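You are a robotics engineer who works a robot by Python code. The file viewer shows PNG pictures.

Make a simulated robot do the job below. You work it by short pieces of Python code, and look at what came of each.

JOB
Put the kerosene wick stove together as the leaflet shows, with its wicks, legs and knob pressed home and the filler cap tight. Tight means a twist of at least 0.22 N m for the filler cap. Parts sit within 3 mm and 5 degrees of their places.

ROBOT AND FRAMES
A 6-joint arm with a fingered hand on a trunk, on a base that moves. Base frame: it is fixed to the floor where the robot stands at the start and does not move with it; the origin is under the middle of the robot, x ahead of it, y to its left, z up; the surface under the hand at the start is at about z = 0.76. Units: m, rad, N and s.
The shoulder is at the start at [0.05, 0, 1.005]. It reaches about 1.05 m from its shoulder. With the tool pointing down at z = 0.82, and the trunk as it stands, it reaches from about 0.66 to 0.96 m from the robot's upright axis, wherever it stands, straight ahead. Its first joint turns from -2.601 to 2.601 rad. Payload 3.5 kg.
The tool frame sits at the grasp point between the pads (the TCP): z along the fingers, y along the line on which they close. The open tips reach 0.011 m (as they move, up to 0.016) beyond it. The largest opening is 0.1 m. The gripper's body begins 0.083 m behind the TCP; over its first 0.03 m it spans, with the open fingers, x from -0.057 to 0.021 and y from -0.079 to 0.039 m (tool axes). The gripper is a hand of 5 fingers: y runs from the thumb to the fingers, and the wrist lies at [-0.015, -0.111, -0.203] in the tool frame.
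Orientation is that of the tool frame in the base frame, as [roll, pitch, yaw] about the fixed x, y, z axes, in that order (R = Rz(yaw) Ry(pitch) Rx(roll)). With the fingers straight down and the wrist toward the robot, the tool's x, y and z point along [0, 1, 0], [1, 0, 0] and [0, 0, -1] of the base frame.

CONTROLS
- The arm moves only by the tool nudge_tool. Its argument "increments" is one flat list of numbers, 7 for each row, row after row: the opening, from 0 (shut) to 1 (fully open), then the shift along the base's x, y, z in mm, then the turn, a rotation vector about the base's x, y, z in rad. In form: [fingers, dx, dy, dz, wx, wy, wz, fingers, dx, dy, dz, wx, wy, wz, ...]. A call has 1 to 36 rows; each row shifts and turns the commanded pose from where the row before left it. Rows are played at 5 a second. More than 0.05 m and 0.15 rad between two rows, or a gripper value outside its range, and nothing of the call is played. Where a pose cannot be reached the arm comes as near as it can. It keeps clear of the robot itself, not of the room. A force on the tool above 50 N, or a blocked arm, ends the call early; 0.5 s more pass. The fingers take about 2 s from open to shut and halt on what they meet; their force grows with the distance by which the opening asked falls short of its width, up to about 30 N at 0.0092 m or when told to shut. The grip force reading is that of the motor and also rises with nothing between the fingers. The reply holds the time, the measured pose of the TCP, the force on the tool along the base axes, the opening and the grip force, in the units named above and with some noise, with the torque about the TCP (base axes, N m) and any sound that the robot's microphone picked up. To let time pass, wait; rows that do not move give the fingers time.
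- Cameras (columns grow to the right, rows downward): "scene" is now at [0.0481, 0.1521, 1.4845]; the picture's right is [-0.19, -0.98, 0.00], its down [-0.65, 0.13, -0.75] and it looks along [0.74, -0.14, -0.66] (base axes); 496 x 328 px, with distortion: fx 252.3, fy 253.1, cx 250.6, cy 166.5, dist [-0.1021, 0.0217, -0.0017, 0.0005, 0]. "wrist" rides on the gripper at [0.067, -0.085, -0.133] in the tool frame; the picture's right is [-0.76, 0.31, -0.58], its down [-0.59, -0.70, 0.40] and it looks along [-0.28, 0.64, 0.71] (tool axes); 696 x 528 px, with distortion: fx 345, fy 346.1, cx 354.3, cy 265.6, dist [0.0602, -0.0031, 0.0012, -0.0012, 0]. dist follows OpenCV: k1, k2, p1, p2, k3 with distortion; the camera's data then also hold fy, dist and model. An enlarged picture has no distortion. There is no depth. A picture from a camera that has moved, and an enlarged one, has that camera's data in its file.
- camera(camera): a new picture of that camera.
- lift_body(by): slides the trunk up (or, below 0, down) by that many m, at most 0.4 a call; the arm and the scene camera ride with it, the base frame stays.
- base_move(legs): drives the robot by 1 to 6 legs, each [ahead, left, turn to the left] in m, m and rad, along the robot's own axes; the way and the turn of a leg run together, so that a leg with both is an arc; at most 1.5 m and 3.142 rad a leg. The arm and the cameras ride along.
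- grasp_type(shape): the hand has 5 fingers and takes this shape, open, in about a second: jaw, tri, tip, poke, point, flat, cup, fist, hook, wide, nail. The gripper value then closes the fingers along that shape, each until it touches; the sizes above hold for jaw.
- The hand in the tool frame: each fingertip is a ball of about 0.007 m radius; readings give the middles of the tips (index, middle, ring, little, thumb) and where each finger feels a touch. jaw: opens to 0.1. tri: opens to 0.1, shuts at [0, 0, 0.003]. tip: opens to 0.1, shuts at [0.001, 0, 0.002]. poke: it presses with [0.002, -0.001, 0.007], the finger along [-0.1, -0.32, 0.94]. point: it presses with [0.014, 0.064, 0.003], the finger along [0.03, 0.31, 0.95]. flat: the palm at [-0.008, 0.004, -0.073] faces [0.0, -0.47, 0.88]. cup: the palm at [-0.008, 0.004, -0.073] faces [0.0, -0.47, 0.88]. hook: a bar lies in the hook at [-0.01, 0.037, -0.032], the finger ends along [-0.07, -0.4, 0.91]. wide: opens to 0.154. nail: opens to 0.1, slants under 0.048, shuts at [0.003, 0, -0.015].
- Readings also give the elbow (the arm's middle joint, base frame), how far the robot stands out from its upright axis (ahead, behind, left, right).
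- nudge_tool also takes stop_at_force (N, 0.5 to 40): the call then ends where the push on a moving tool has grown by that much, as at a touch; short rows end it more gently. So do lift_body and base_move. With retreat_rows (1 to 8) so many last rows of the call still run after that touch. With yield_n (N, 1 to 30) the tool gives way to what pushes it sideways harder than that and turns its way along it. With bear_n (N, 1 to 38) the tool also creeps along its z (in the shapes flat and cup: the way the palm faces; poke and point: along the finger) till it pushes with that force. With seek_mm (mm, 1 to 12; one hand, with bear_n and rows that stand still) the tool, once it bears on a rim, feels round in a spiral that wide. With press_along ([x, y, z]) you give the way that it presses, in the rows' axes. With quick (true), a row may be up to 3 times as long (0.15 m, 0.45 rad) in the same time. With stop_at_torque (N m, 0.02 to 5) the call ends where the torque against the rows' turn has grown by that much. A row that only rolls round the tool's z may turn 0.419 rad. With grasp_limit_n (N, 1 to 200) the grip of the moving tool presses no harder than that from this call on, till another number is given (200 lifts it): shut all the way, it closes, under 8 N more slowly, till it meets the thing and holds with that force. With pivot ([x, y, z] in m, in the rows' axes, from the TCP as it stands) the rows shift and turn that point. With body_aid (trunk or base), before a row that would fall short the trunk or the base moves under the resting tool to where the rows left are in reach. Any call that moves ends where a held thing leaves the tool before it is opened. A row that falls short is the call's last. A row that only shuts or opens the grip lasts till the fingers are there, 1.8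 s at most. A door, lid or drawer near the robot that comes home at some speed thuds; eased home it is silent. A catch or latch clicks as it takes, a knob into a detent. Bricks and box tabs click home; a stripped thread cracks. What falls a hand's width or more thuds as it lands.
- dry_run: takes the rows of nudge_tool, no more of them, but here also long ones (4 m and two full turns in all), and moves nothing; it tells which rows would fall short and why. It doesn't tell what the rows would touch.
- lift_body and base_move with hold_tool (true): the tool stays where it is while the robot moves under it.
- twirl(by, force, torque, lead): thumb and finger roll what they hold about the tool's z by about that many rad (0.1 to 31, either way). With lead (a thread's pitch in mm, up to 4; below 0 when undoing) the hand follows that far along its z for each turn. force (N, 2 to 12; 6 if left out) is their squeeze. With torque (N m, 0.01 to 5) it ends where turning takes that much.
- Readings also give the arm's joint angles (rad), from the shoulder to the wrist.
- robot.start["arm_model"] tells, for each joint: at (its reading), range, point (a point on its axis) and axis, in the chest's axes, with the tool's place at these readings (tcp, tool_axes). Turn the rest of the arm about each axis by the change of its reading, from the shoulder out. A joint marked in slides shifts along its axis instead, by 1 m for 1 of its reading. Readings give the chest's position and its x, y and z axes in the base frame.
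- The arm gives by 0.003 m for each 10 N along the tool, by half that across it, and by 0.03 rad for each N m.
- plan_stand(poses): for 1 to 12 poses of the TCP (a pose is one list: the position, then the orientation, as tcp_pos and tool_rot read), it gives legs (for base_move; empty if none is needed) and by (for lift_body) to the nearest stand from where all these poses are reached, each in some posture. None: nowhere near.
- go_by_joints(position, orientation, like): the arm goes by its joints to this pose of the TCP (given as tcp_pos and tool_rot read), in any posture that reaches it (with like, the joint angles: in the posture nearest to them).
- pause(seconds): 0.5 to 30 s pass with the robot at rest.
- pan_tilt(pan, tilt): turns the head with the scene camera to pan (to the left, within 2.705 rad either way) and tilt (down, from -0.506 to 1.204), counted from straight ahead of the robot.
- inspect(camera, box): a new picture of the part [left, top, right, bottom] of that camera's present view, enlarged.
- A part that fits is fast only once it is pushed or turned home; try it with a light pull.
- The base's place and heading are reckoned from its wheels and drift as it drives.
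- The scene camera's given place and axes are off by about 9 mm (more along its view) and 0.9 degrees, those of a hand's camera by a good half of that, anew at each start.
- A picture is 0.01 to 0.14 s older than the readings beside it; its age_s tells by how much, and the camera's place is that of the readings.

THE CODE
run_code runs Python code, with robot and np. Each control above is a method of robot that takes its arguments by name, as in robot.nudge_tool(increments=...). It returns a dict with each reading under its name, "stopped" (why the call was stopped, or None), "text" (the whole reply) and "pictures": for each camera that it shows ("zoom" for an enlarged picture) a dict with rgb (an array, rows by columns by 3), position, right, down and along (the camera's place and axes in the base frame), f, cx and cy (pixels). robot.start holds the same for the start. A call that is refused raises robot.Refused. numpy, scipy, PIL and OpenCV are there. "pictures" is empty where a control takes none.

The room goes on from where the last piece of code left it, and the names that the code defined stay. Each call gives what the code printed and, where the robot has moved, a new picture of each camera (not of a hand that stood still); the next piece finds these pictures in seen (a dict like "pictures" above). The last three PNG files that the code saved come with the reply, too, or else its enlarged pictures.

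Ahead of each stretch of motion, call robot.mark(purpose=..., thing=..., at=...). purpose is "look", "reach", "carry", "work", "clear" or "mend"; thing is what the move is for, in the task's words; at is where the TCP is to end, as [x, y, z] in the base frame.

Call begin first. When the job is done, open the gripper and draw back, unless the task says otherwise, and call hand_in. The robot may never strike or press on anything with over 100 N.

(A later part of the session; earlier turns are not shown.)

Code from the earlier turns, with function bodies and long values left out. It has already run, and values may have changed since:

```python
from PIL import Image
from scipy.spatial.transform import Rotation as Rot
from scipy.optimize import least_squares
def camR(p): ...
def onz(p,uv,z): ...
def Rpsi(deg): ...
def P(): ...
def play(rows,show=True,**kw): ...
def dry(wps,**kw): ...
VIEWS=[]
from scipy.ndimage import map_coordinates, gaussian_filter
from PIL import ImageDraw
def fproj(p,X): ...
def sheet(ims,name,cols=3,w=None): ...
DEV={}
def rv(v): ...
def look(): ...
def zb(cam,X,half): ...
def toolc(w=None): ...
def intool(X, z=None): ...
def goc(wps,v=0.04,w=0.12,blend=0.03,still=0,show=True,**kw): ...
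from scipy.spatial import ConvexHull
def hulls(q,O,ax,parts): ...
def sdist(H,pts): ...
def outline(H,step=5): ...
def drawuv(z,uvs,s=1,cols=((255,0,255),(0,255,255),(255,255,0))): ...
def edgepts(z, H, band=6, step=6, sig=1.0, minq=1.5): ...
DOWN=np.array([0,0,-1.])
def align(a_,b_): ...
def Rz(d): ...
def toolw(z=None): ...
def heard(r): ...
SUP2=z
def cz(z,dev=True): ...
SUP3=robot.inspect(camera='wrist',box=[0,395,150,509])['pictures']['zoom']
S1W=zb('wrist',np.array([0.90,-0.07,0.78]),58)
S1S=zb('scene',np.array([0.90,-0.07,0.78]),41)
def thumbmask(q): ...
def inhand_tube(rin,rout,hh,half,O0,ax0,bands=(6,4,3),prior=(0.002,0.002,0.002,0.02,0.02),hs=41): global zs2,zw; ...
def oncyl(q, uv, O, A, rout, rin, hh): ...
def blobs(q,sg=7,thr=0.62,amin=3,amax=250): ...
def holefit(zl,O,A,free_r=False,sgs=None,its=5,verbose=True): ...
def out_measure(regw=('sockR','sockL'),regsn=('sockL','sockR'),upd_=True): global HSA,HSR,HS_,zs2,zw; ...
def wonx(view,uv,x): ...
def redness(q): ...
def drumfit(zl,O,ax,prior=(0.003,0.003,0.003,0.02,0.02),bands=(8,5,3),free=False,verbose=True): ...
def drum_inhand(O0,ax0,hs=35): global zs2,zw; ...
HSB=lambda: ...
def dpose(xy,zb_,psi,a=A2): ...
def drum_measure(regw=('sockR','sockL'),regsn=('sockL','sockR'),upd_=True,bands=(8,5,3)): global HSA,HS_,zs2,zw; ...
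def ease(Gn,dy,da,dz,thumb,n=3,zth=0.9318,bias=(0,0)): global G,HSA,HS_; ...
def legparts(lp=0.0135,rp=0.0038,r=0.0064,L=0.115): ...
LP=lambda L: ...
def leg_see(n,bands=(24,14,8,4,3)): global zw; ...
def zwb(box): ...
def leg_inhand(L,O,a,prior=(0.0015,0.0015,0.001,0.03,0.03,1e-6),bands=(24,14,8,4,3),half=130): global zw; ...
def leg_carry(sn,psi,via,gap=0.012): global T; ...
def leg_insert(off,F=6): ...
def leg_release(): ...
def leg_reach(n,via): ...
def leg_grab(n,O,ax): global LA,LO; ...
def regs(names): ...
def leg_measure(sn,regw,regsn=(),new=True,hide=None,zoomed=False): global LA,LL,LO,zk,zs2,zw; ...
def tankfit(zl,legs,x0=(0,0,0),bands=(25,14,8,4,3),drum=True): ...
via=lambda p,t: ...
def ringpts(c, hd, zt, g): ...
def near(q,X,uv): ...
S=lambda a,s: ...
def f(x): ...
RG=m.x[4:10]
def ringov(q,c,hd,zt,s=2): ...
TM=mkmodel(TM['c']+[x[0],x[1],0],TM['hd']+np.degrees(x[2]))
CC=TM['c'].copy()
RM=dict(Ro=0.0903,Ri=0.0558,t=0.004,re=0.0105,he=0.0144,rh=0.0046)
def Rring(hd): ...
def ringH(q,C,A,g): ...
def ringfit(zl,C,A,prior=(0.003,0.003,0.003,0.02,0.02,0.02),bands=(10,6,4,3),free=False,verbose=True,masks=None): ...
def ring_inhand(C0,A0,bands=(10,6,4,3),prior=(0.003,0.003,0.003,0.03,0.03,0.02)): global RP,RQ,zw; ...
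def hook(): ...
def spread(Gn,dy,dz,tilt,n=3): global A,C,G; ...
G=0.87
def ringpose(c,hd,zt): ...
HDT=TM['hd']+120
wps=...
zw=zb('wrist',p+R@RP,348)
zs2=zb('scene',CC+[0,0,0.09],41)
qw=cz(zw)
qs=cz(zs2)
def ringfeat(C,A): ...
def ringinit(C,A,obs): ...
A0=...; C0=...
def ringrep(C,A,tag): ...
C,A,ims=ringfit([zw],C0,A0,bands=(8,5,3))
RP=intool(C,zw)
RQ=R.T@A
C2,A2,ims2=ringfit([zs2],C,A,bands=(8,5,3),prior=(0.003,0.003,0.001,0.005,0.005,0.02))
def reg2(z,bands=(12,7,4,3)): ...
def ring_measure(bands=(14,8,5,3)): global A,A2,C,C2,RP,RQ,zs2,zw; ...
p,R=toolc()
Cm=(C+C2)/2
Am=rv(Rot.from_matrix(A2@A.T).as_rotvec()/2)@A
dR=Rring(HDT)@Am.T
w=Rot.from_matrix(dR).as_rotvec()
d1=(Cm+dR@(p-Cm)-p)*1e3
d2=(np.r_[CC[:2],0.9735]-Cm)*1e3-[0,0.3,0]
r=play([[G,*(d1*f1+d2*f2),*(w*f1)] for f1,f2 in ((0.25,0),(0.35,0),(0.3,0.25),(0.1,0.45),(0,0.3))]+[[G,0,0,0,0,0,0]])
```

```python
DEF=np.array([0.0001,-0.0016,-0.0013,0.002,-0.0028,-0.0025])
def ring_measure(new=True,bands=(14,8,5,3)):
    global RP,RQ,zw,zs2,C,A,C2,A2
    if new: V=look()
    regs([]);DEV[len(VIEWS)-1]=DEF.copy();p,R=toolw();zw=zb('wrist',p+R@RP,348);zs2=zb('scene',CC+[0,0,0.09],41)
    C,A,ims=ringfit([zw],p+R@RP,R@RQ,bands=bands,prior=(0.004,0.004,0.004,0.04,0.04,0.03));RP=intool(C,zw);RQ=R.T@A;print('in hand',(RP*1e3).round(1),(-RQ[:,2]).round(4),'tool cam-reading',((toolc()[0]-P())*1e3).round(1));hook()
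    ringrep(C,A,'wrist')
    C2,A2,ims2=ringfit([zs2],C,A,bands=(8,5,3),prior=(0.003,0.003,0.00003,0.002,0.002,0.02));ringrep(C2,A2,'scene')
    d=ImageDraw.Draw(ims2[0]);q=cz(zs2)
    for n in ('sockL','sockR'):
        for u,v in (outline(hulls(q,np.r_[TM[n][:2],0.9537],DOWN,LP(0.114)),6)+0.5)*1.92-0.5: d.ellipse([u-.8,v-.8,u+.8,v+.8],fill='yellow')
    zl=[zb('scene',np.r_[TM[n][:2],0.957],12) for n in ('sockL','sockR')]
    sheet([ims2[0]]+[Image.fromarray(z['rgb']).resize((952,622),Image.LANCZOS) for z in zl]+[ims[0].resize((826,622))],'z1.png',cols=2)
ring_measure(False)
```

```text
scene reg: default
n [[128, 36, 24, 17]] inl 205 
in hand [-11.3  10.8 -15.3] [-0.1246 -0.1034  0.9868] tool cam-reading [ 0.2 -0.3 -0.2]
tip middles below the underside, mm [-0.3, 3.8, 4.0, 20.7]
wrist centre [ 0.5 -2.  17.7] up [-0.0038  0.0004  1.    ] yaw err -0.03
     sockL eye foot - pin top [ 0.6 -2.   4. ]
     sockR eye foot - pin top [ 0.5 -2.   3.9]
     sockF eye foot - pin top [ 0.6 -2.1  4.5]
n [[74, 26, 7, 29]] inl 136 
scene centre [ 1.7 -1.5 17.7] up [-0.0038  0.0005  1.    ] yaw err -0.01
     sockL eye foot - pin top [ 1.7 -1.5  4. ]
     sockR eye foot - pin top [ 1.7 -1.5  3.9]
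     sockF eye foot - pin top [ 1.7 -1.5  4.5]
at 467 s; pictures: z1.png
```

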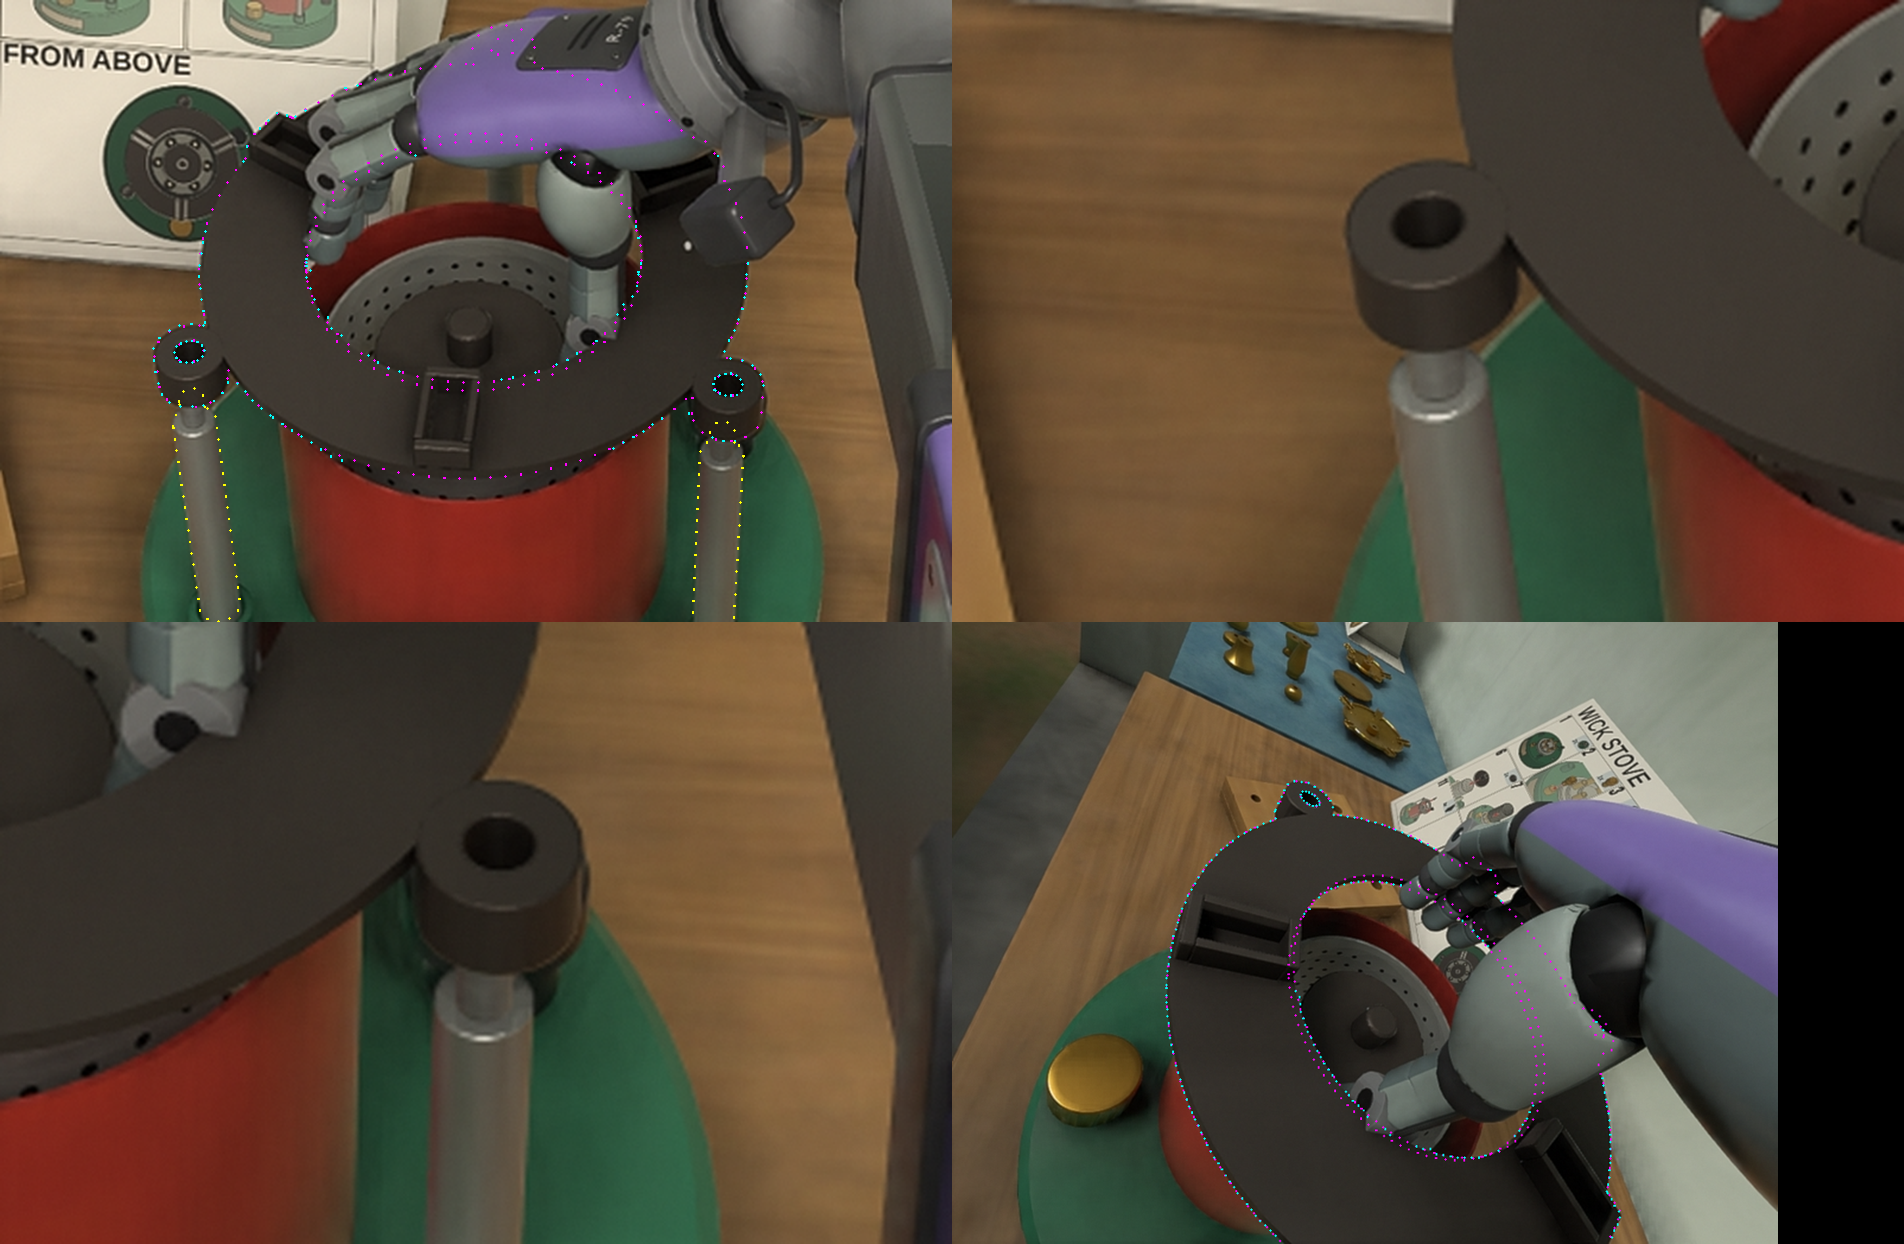

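```python
r=play([[G,-0.6,0.8,-1,0,0.001,0],[G,-0.4,0.5,-1,0,0.001,0]]);ring_measure(bands=(8,5,3))
```

```text
t 467.6 p [0.7535 0.0442 0.9563] tilt/psi [ 7.08 -5.83 50.91] F [0.9, 0.2, -4.5] T [-0.02, 0.08, -0.02] gap 0.1304 gf 0.4 STOP: None
view 150 cam in tool [  64.9  -85.6 -134.1]
scene reg: default
n [[128, 37, 27, 20]] inl 211 
in hand [-11.3  10.8 -15.3] [-0.1246 -0.1032  0.9868] tool cam-reading [-0.1 -1.1  0.8]
tip middles below the underside, mm [-0.3, 3.8, 4.0, 20.7]
wrist centre [ 0.  -0.9 16.5] up [-0.0018  0.0018  1.    ] yaw err 0.04
     sockL eye foot - pin top [-0.  -1.   2.7]
     sockR eye foot - pin top [ 0.1 -1.   2.9]
     sockF eye foot - pin top [ 0.1 -0.9  3.1]
n [[80, 25, 8, 29]] inl 141 
scene centre [ 0.8 -0.1 16.5] up [-0.0018  0.0018  1.    ] yaw err -0.02
     sockL eye foot - pin top [ 0.9 -0.1  2.7]
     sockR eye foot - pin top [ 0.8 -0.1  2.9]
     sockF eye foot - pin top [ 0.8 -0.1  3.1]
at 468 s; pictures: scene, wrist, z1.png
```

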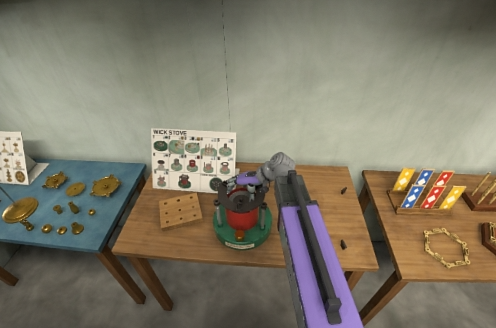

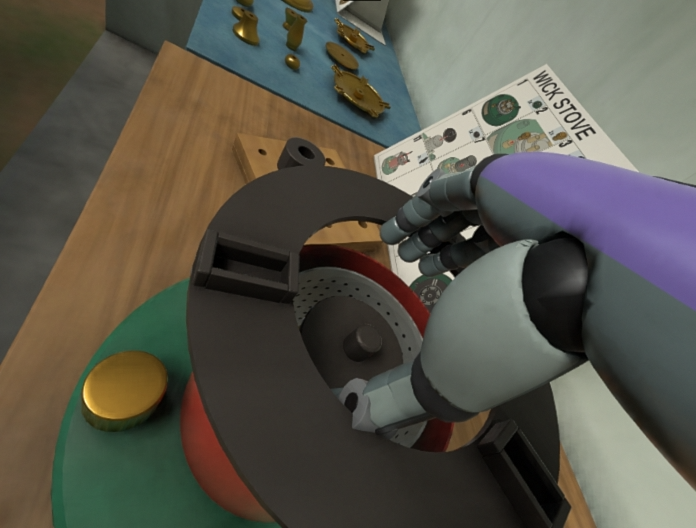

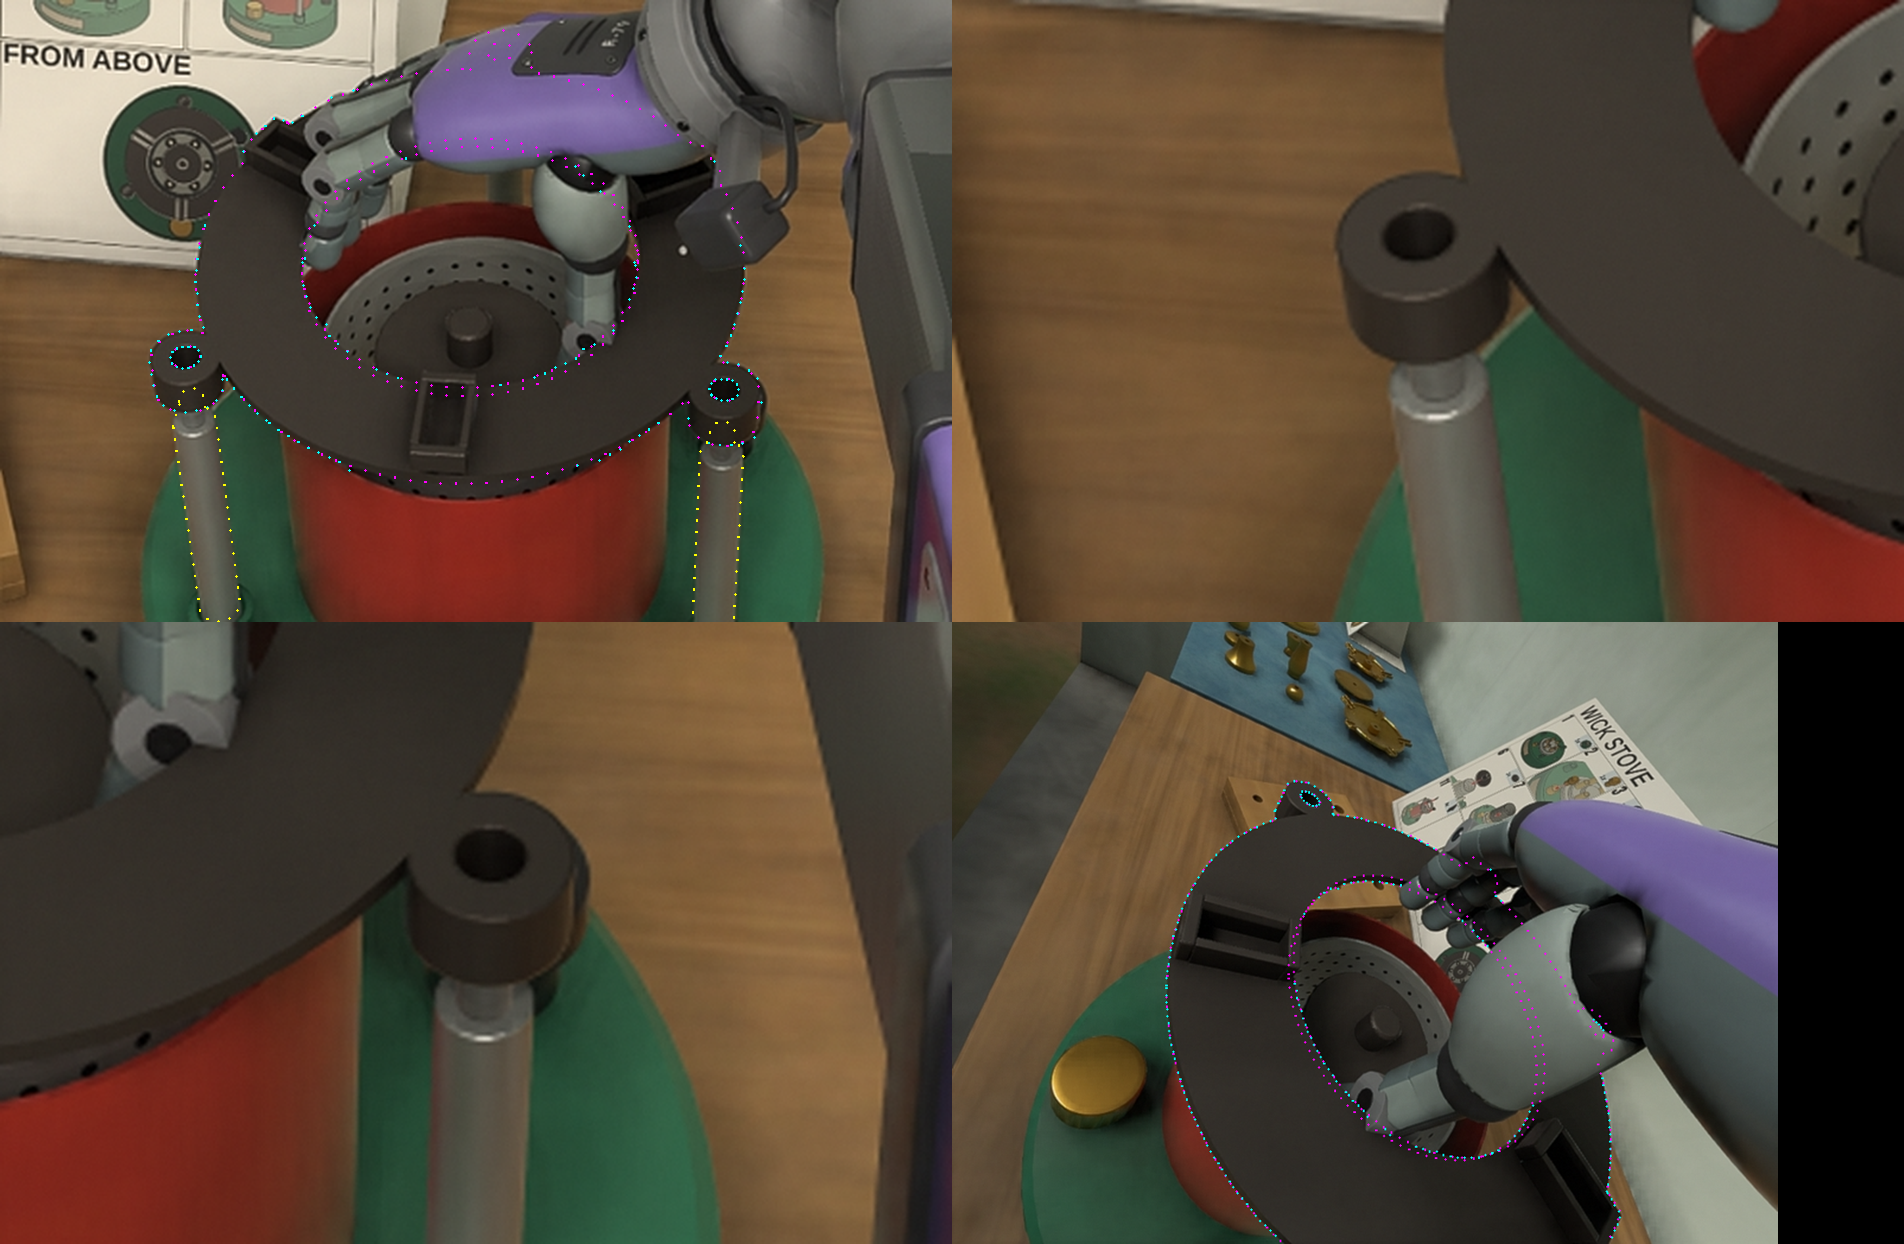

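```python
r=play([[G,-0.3,0,-1.5,0,0,0]]+[[G,0,0,-1.5,0,0,0]]*3+[[G,0,0,-2.2,0,0,0]]*4,stop_at_force=4);print(heard(r),r['fingertips'],r.get('touch'));ring_measure(bands=(8,5,3))
```

```text
t 469.9 p [0.7515 0.0429 0.9428] tilt/psi [ 7.26 -5.72 51.08] F [-0.3, 0.4, -4.2] T [-0.01, 0.08, 0.05] gap 0.1304 gf 0.5 STOP: stopped in row 8: the force on the tool changed by as much as was asked; the commanded pose now lies on the row's line, as far along as the tool got
[] [[0.005, 0.0578, -0.0046], [-0.0106, 0.0597, -0.0022], [-0.0256, 0.0593, -0.0039], [-0.0433, 0.0681, -0.0331], [-0.0017, -0.0359, 0.0056]] [[0.0083, 0.065, -0.0057], [-0.0116, 0.0695, -0.0169], [-0.0286, 0.0648, -0.0064], None, [-0.004, -0.046, -0.0169]]
view 151 cam in tool [  65.8  -84.8 -133.2]
scene reg: default
n [[129, 29, 28, 16]] inl 200 
in hand [-11.3  10.9 -15.3] [-0.1264 -0.103   0.9866] tool cam-reading [ 0.2 -0.4  0.2]
tip middles below the underside, mm [-0.4, 3.8, 4.0, 20.2]
wrist centre [-1.6 -1.4  2.4] up [-0.0026  0.0044  1.    ] yaw err 0.01
     sockL eye foot - pin top [ -1.6  -1.5 -11.7]
     sockR eye foot - pin top [ -1.6  -1.5 -11.1]
     sockF eye foot - pin top [ -1.6  -1.5 -10.8]
n [[109, 29, 4, 25]] inl 163 
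scene centre [ 0.2 -0.8  2.4] up [-0.0024  0.0045  1.    ] yaw err -0.01
     sockL eye foot - pin top [  0.3  -0.9 -11.7]
     sockR eye foot - pin top [  0.3  -0.9 -11.1]
     sockF eye foot - pin top [  0.3  -0.9 -10.8]
at 470 s; pictures: scene, wrist, z1.png
```

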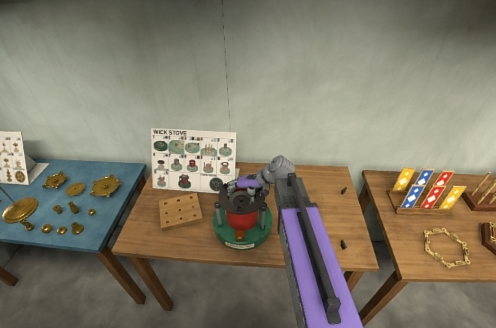

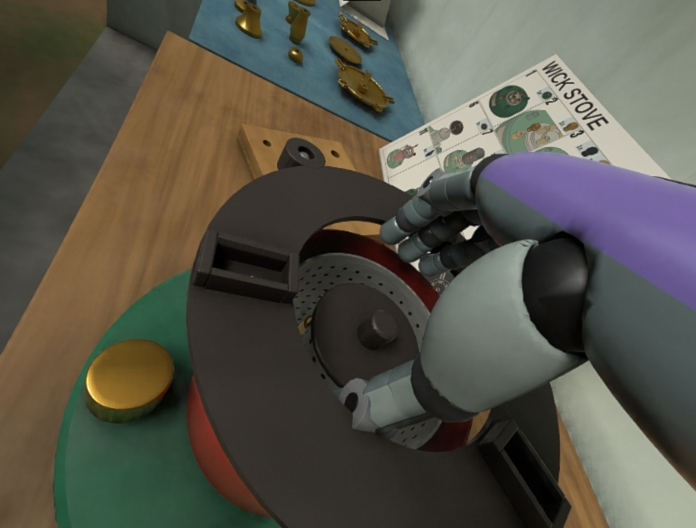

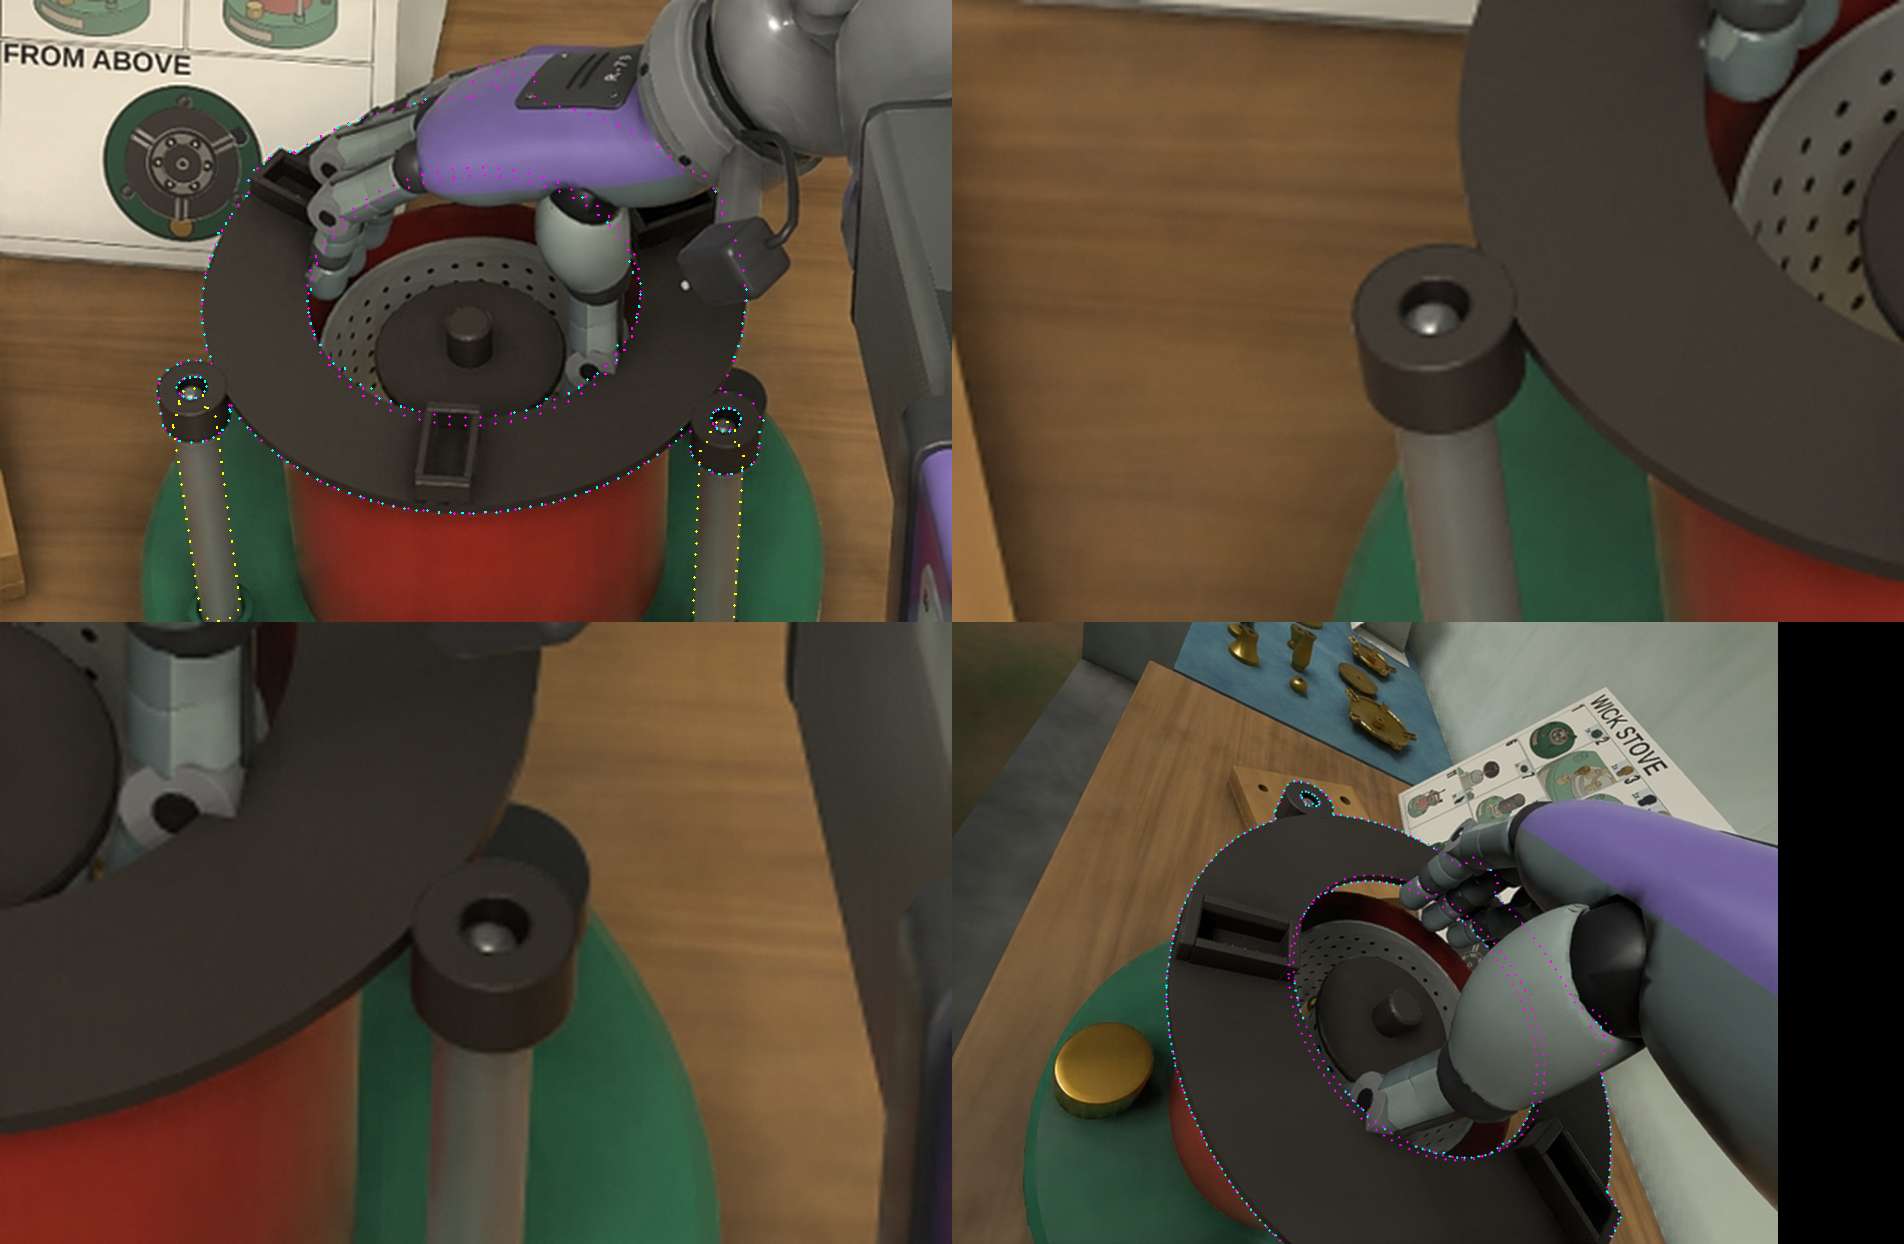

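```python
p,R=toolc();u=R[:,1].copy();u[2]=0;u/=np.linalg.norm(u)
robot.mark(purpose='clear',thing='ring',at=[float(v) for v in p+u*0.014+[0,0,0.05]])
r=play([[g,*(u*s),0,0,0] for g,s in zip((0.8,0.73,0.66,0.59,0.52,0.44,0.37),(0.7,2,2.8,2.8,2.7,2,1))]+[[0.34,0,0,0,0,0,0]]);G=0.34;print(heard(r),r['fingertips'],r.get('touch'))
V=look();p,R=toolc();RP=R.T@(np.r_[CC[:2],0.956]-p);RQ=R.T@Rring(HDT);ring_measure(False,bands=(14,8,5,3))
```

```text
t 472.5 p [0.7608 0.0545 0.9457] tilt/psi [ 6.63 -6.07 51.1 ] F [0.6, 1.3, 3.4] T [0.0, -0.24, 0.05] gap 0.0544 gf 11.0 STOP: None
[] [[0.0057, 0.0334, 0.0039], [-0.011, 0.0331, 0.0039], [-0.0264, 0.0341, -0.0008], [-0.0427, 0.0391, -0.014], [-0.0002, -0.0356, 0.0028]] [None, None, None, [-0.047, 0.0442, -0.0095], None]
view 152 cam in tool [  64.5  -86.2 -132.7]
scene reg: default
n [[120, 34, 29, 13]] inl 190 
in hand [-11.5  -3.6 -12. ] [-0.1163 -0.1102  0.9871] tool cam-reading [-0.  -1.6 -0.5]
tip middles below the underside, mm [5.6, 7.6, 4.7, 12.8]
wrist centre [-1.7 -1.8 -0.1] up [-0.0002  0.0013  1.    ] yaw err -0.13
     sockL eye foot - pin top [ -1.5  -1.8 -13.9]
     sockR eye foot - pin top [ -1.9  -1.6 -13.7]
     sockF eye foot - pin top [ -1.8  -2.  -13.7]
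n [[120, 32, 6, 25]] inl 162 
scene centre [-0.2 -0.1 -0.1] up [0.0001 0.0016 1.    ] yaw err -0.26
     sockL eye foot - pin top [  0.2  -0.  -13.9]
     sockR eye foot - pin top [ -0.5   0.2 -13.6]
     sockF eye foot - pin top [ -0.3  -0.5 -13.7]
at 473 s; pictures: scene, wrist, z1.png
```

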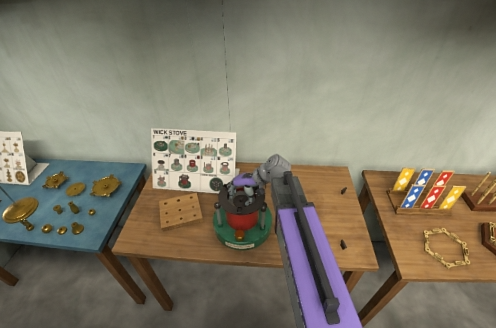

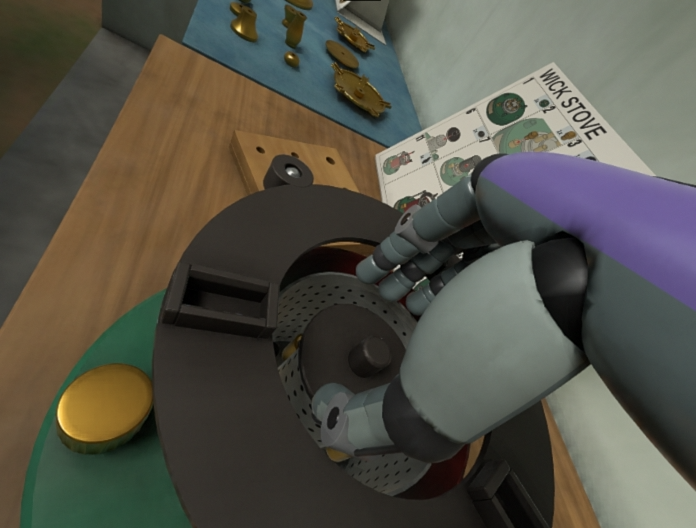

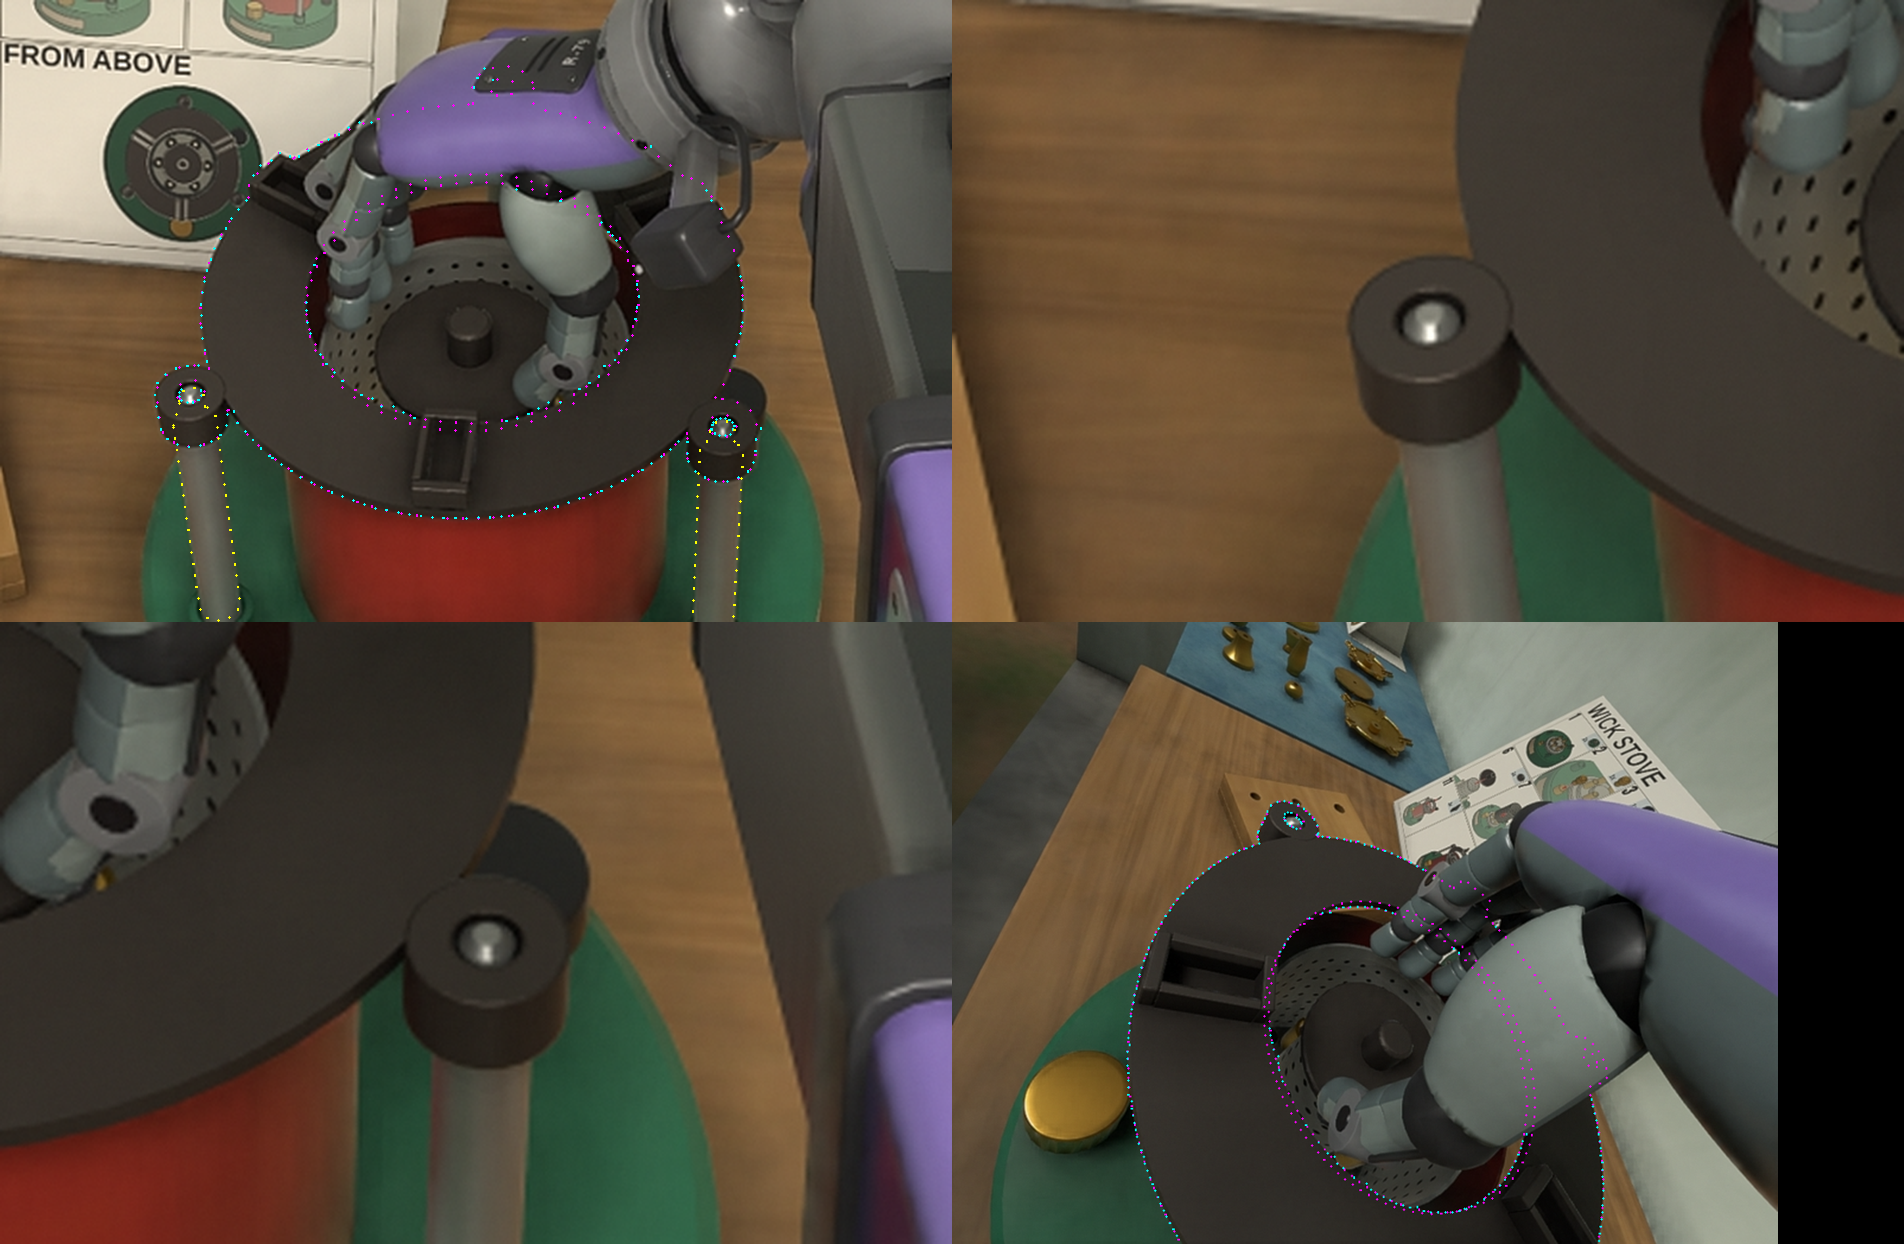

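```python
p,R=toolc()
r=goc([(p+[0,0,0.02],R,G),(p+[0.002,-0.012,0.058],Rpsi(48),G)],v=0.02,w=0.06,blend=0.01);print(r.get('touch'))
V=look();regs([])
S2S=zb('scene',np.array([0.84,-0.47,0.78]),20);S3S=zb('scene',np.array([0.56,-0.34,0.78]),20)
sheet([Image.fromarray(z['rgb']).resize((660,int(660*z['rgb'].shape[0]/z['rgb'].shape[1])),Image.LANCZOS) for z in (S1W,SUP2,SUP3,S1S,S2S,S3S)],'z1.png')
```

```text
t 474.1 p [0.7622 0.0413 1.0019] tilt/psi [ 0.69  0.38 47.92] F [-0.6, 1.1, 0.0] T [-0.02, 0.0, 0.02] gap 0.0528 gf 0.1 STOP: None
   cam-based [0.7619 0.0428 1.0019] [ 0.54  0.43 47.89] err mm [-0.9  1.9 -1.3]
None
view 153 cam in tool [  67.1  -83.9 -132.9]
scene reg: default
at 474 s; pictures: scene, wrist, z1.png
```

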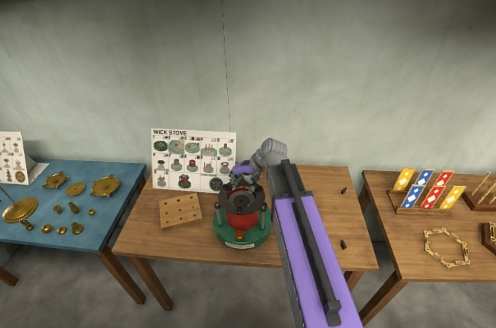

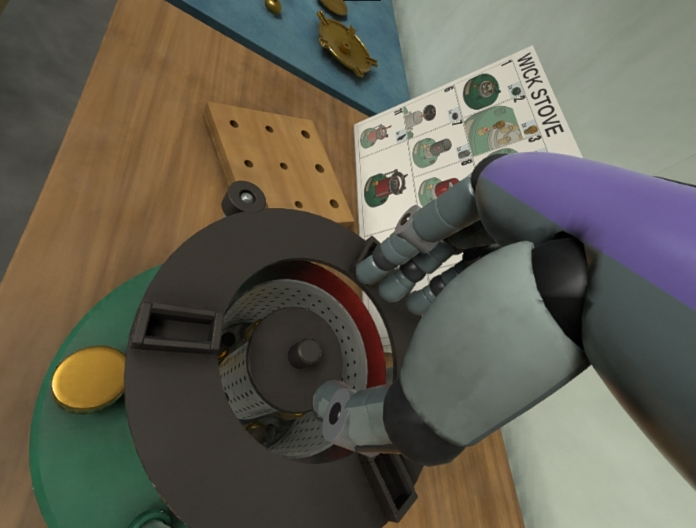

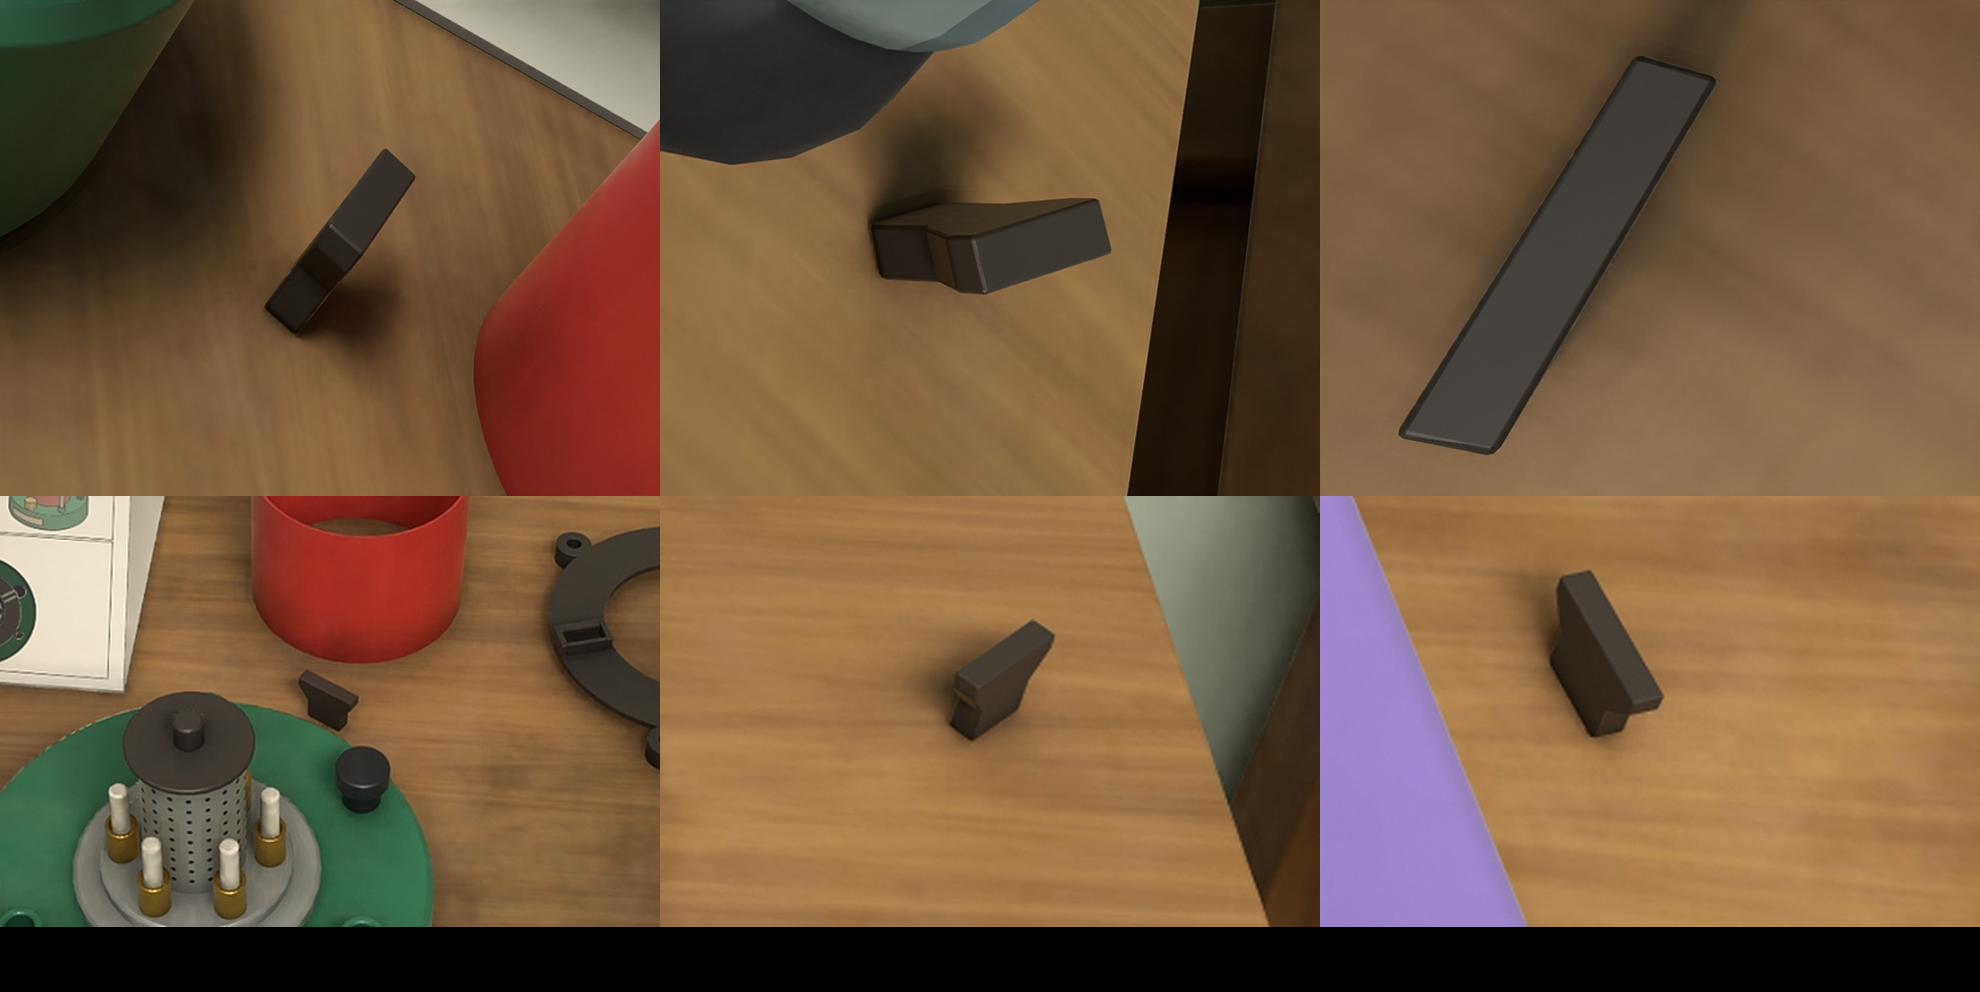

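```python
SG=np.array([0.038,0.024,0.008,0.029,0.006,0.015])  # top length, foot length, thickness, height, depth of straight head, depth of neck
def supH(q,O,A,g=None):
    g=SG if g is None else g;c=0.0005
    def hl(prof):
        pts=np.array([O+A@[sx*l/2,sy*t/2,-d] for d,l,t in prof for sx in (-1,1) for sy in (-1,1)]);uv=fproj(q,pts);return (ConvexHull(uv),uv)
    return [hl([(0,g[0]-2*c,g[2]-2*c),(c,g[0],g[2]),(g[4],g[0],g[2]),(g[5],g[1],g[2])]),hl([(g[5]-0.002,g[1],g[2]),(g[3]-c,g[1],g[2]),(g[3],g[1]-2*c,g[2]-2*c)])]
def supfit(zl,poses,idx,prior,free=False,bands=(14,8,5,3),masks=None,s=1):
    # poses: list of (O,A); idx: which pose each picture shows
    qs=[cz(z) for z in zl];n=len(poses);x=np.zeros(6*n+6);pr=np.r_[np.tile(prior,n),[0.002 if free else 1e-7]*6]
    get=lambda x,k:(poses[k][0]+x[6*k:6*k+3],rv(x[6*k+3:6*k+6])@poses[k][1],SG+x[-6:])
    for b in bands:
        E=[edgepts(q,supH(q,*get(x,k)),band=b,step=4) for q,k in zip(qs,idx)]
        if masks: E=[e if m is None or not len(e) else e[m(e)] for e,m in zip(E,masks)]
        f=lambda x:np.concatenate([sdist(supH(q,*get(x,k)),e) for q,k,e in zip(qs,idx,E) if len(e)]+[x/pr*2])
        m=least_squares(f,x,loss='cauchy',f_scale=max(0.7,b/4),x_scale=pr,max_nfev=30);x=m.x
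    ims=[drawuv(q,[outline(supH(q,*get(x,k)),6),e],s=s) for q,k,e in zip(qs,idx,E)];print('n',[len(e) for e in E],'inl',int((np.abs(m.fun)<1).sum()))
    return [get(x,k)[:2] for k in range(n)],SG+x[-6:],ims
def top2(z,uv,sc,zt=0.791):
    X=np.array([onz(cz(z),np.array(u)/sc,zt) for u in uv]);d=(X[0]+X[1]-X[2]-X[3]);return X.mean(0),Rz(np.degrees(np.arctan2(d[1],d[0])))
kw=660/696;ks=660/496
P1=top2(S1W,[(386,149),(415,177),(331,225),(361,252)],kw);P2=top2(S2S,[(1033-660,621-496),(1054-660,635-496),(955-660,676-496),(977-660,690-496)],ks);P3=top2(S3S,[(1561-1320,576-496),(1590-1320,571-496),(1633-1320,700-496),(1662-1320,694-496)],ks)
P2o=top2(SUP2,[(1098-660,199),(1111-660,251),(975-660,238),(986-660,292)],kw);P1s=top2(S1S,[(300,680-496),(308,672-496),(350,705-496),(358,697-496)],ks)
hdg=lambda A:round(float(np.degrees(np.arctan2(A[1,0],A[0,0]))),1)
for k in (P1,P1s,P2,P2o,P3): print(k[0],hdg(k[1]))
PP,g,ims=supfit([S1W,S1S,SUP2,S2S,S3S],[P1,P2o,P2,P3],[0,0,1,2,3],(0.004,0.004,0.0008,0.003,0.003,0.1),free=True,bands=(10,7,5,3));print(g)
for O_,A_ in PP: print(O_,hdg(A_))
sheet([i.resize((660,int(660*i.height/i.width)),Image.LANCZOS) for i in ims],'z1.png')
```

```text
[ 0.9055 -0.0674  0.791 ] 42.2
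[ 0.9057 -0.0687  0.791 ] 43.6
[ 0.8509 -0.477   0.791 ] -64.6
[ 0.854 -0.472  0.791] -64.3
[ 0.5753 -0.3351  0.791 ] 1.4
n [132, 36, 156, 67, 86] inl 454
[0.0374 0.0228 0.0087 0.0296 0.0057 0.0155]
[ 0.905  -0.0676  0.7916] 42.6
[ 0.853  -0.4687  0.7937] -64.6
[ 0.852  -0.4779  0.791 ] -64.9
[ 0.5751 -0.3353  0.791 ] 0.9
at 474 s; pictures: z1.png
```

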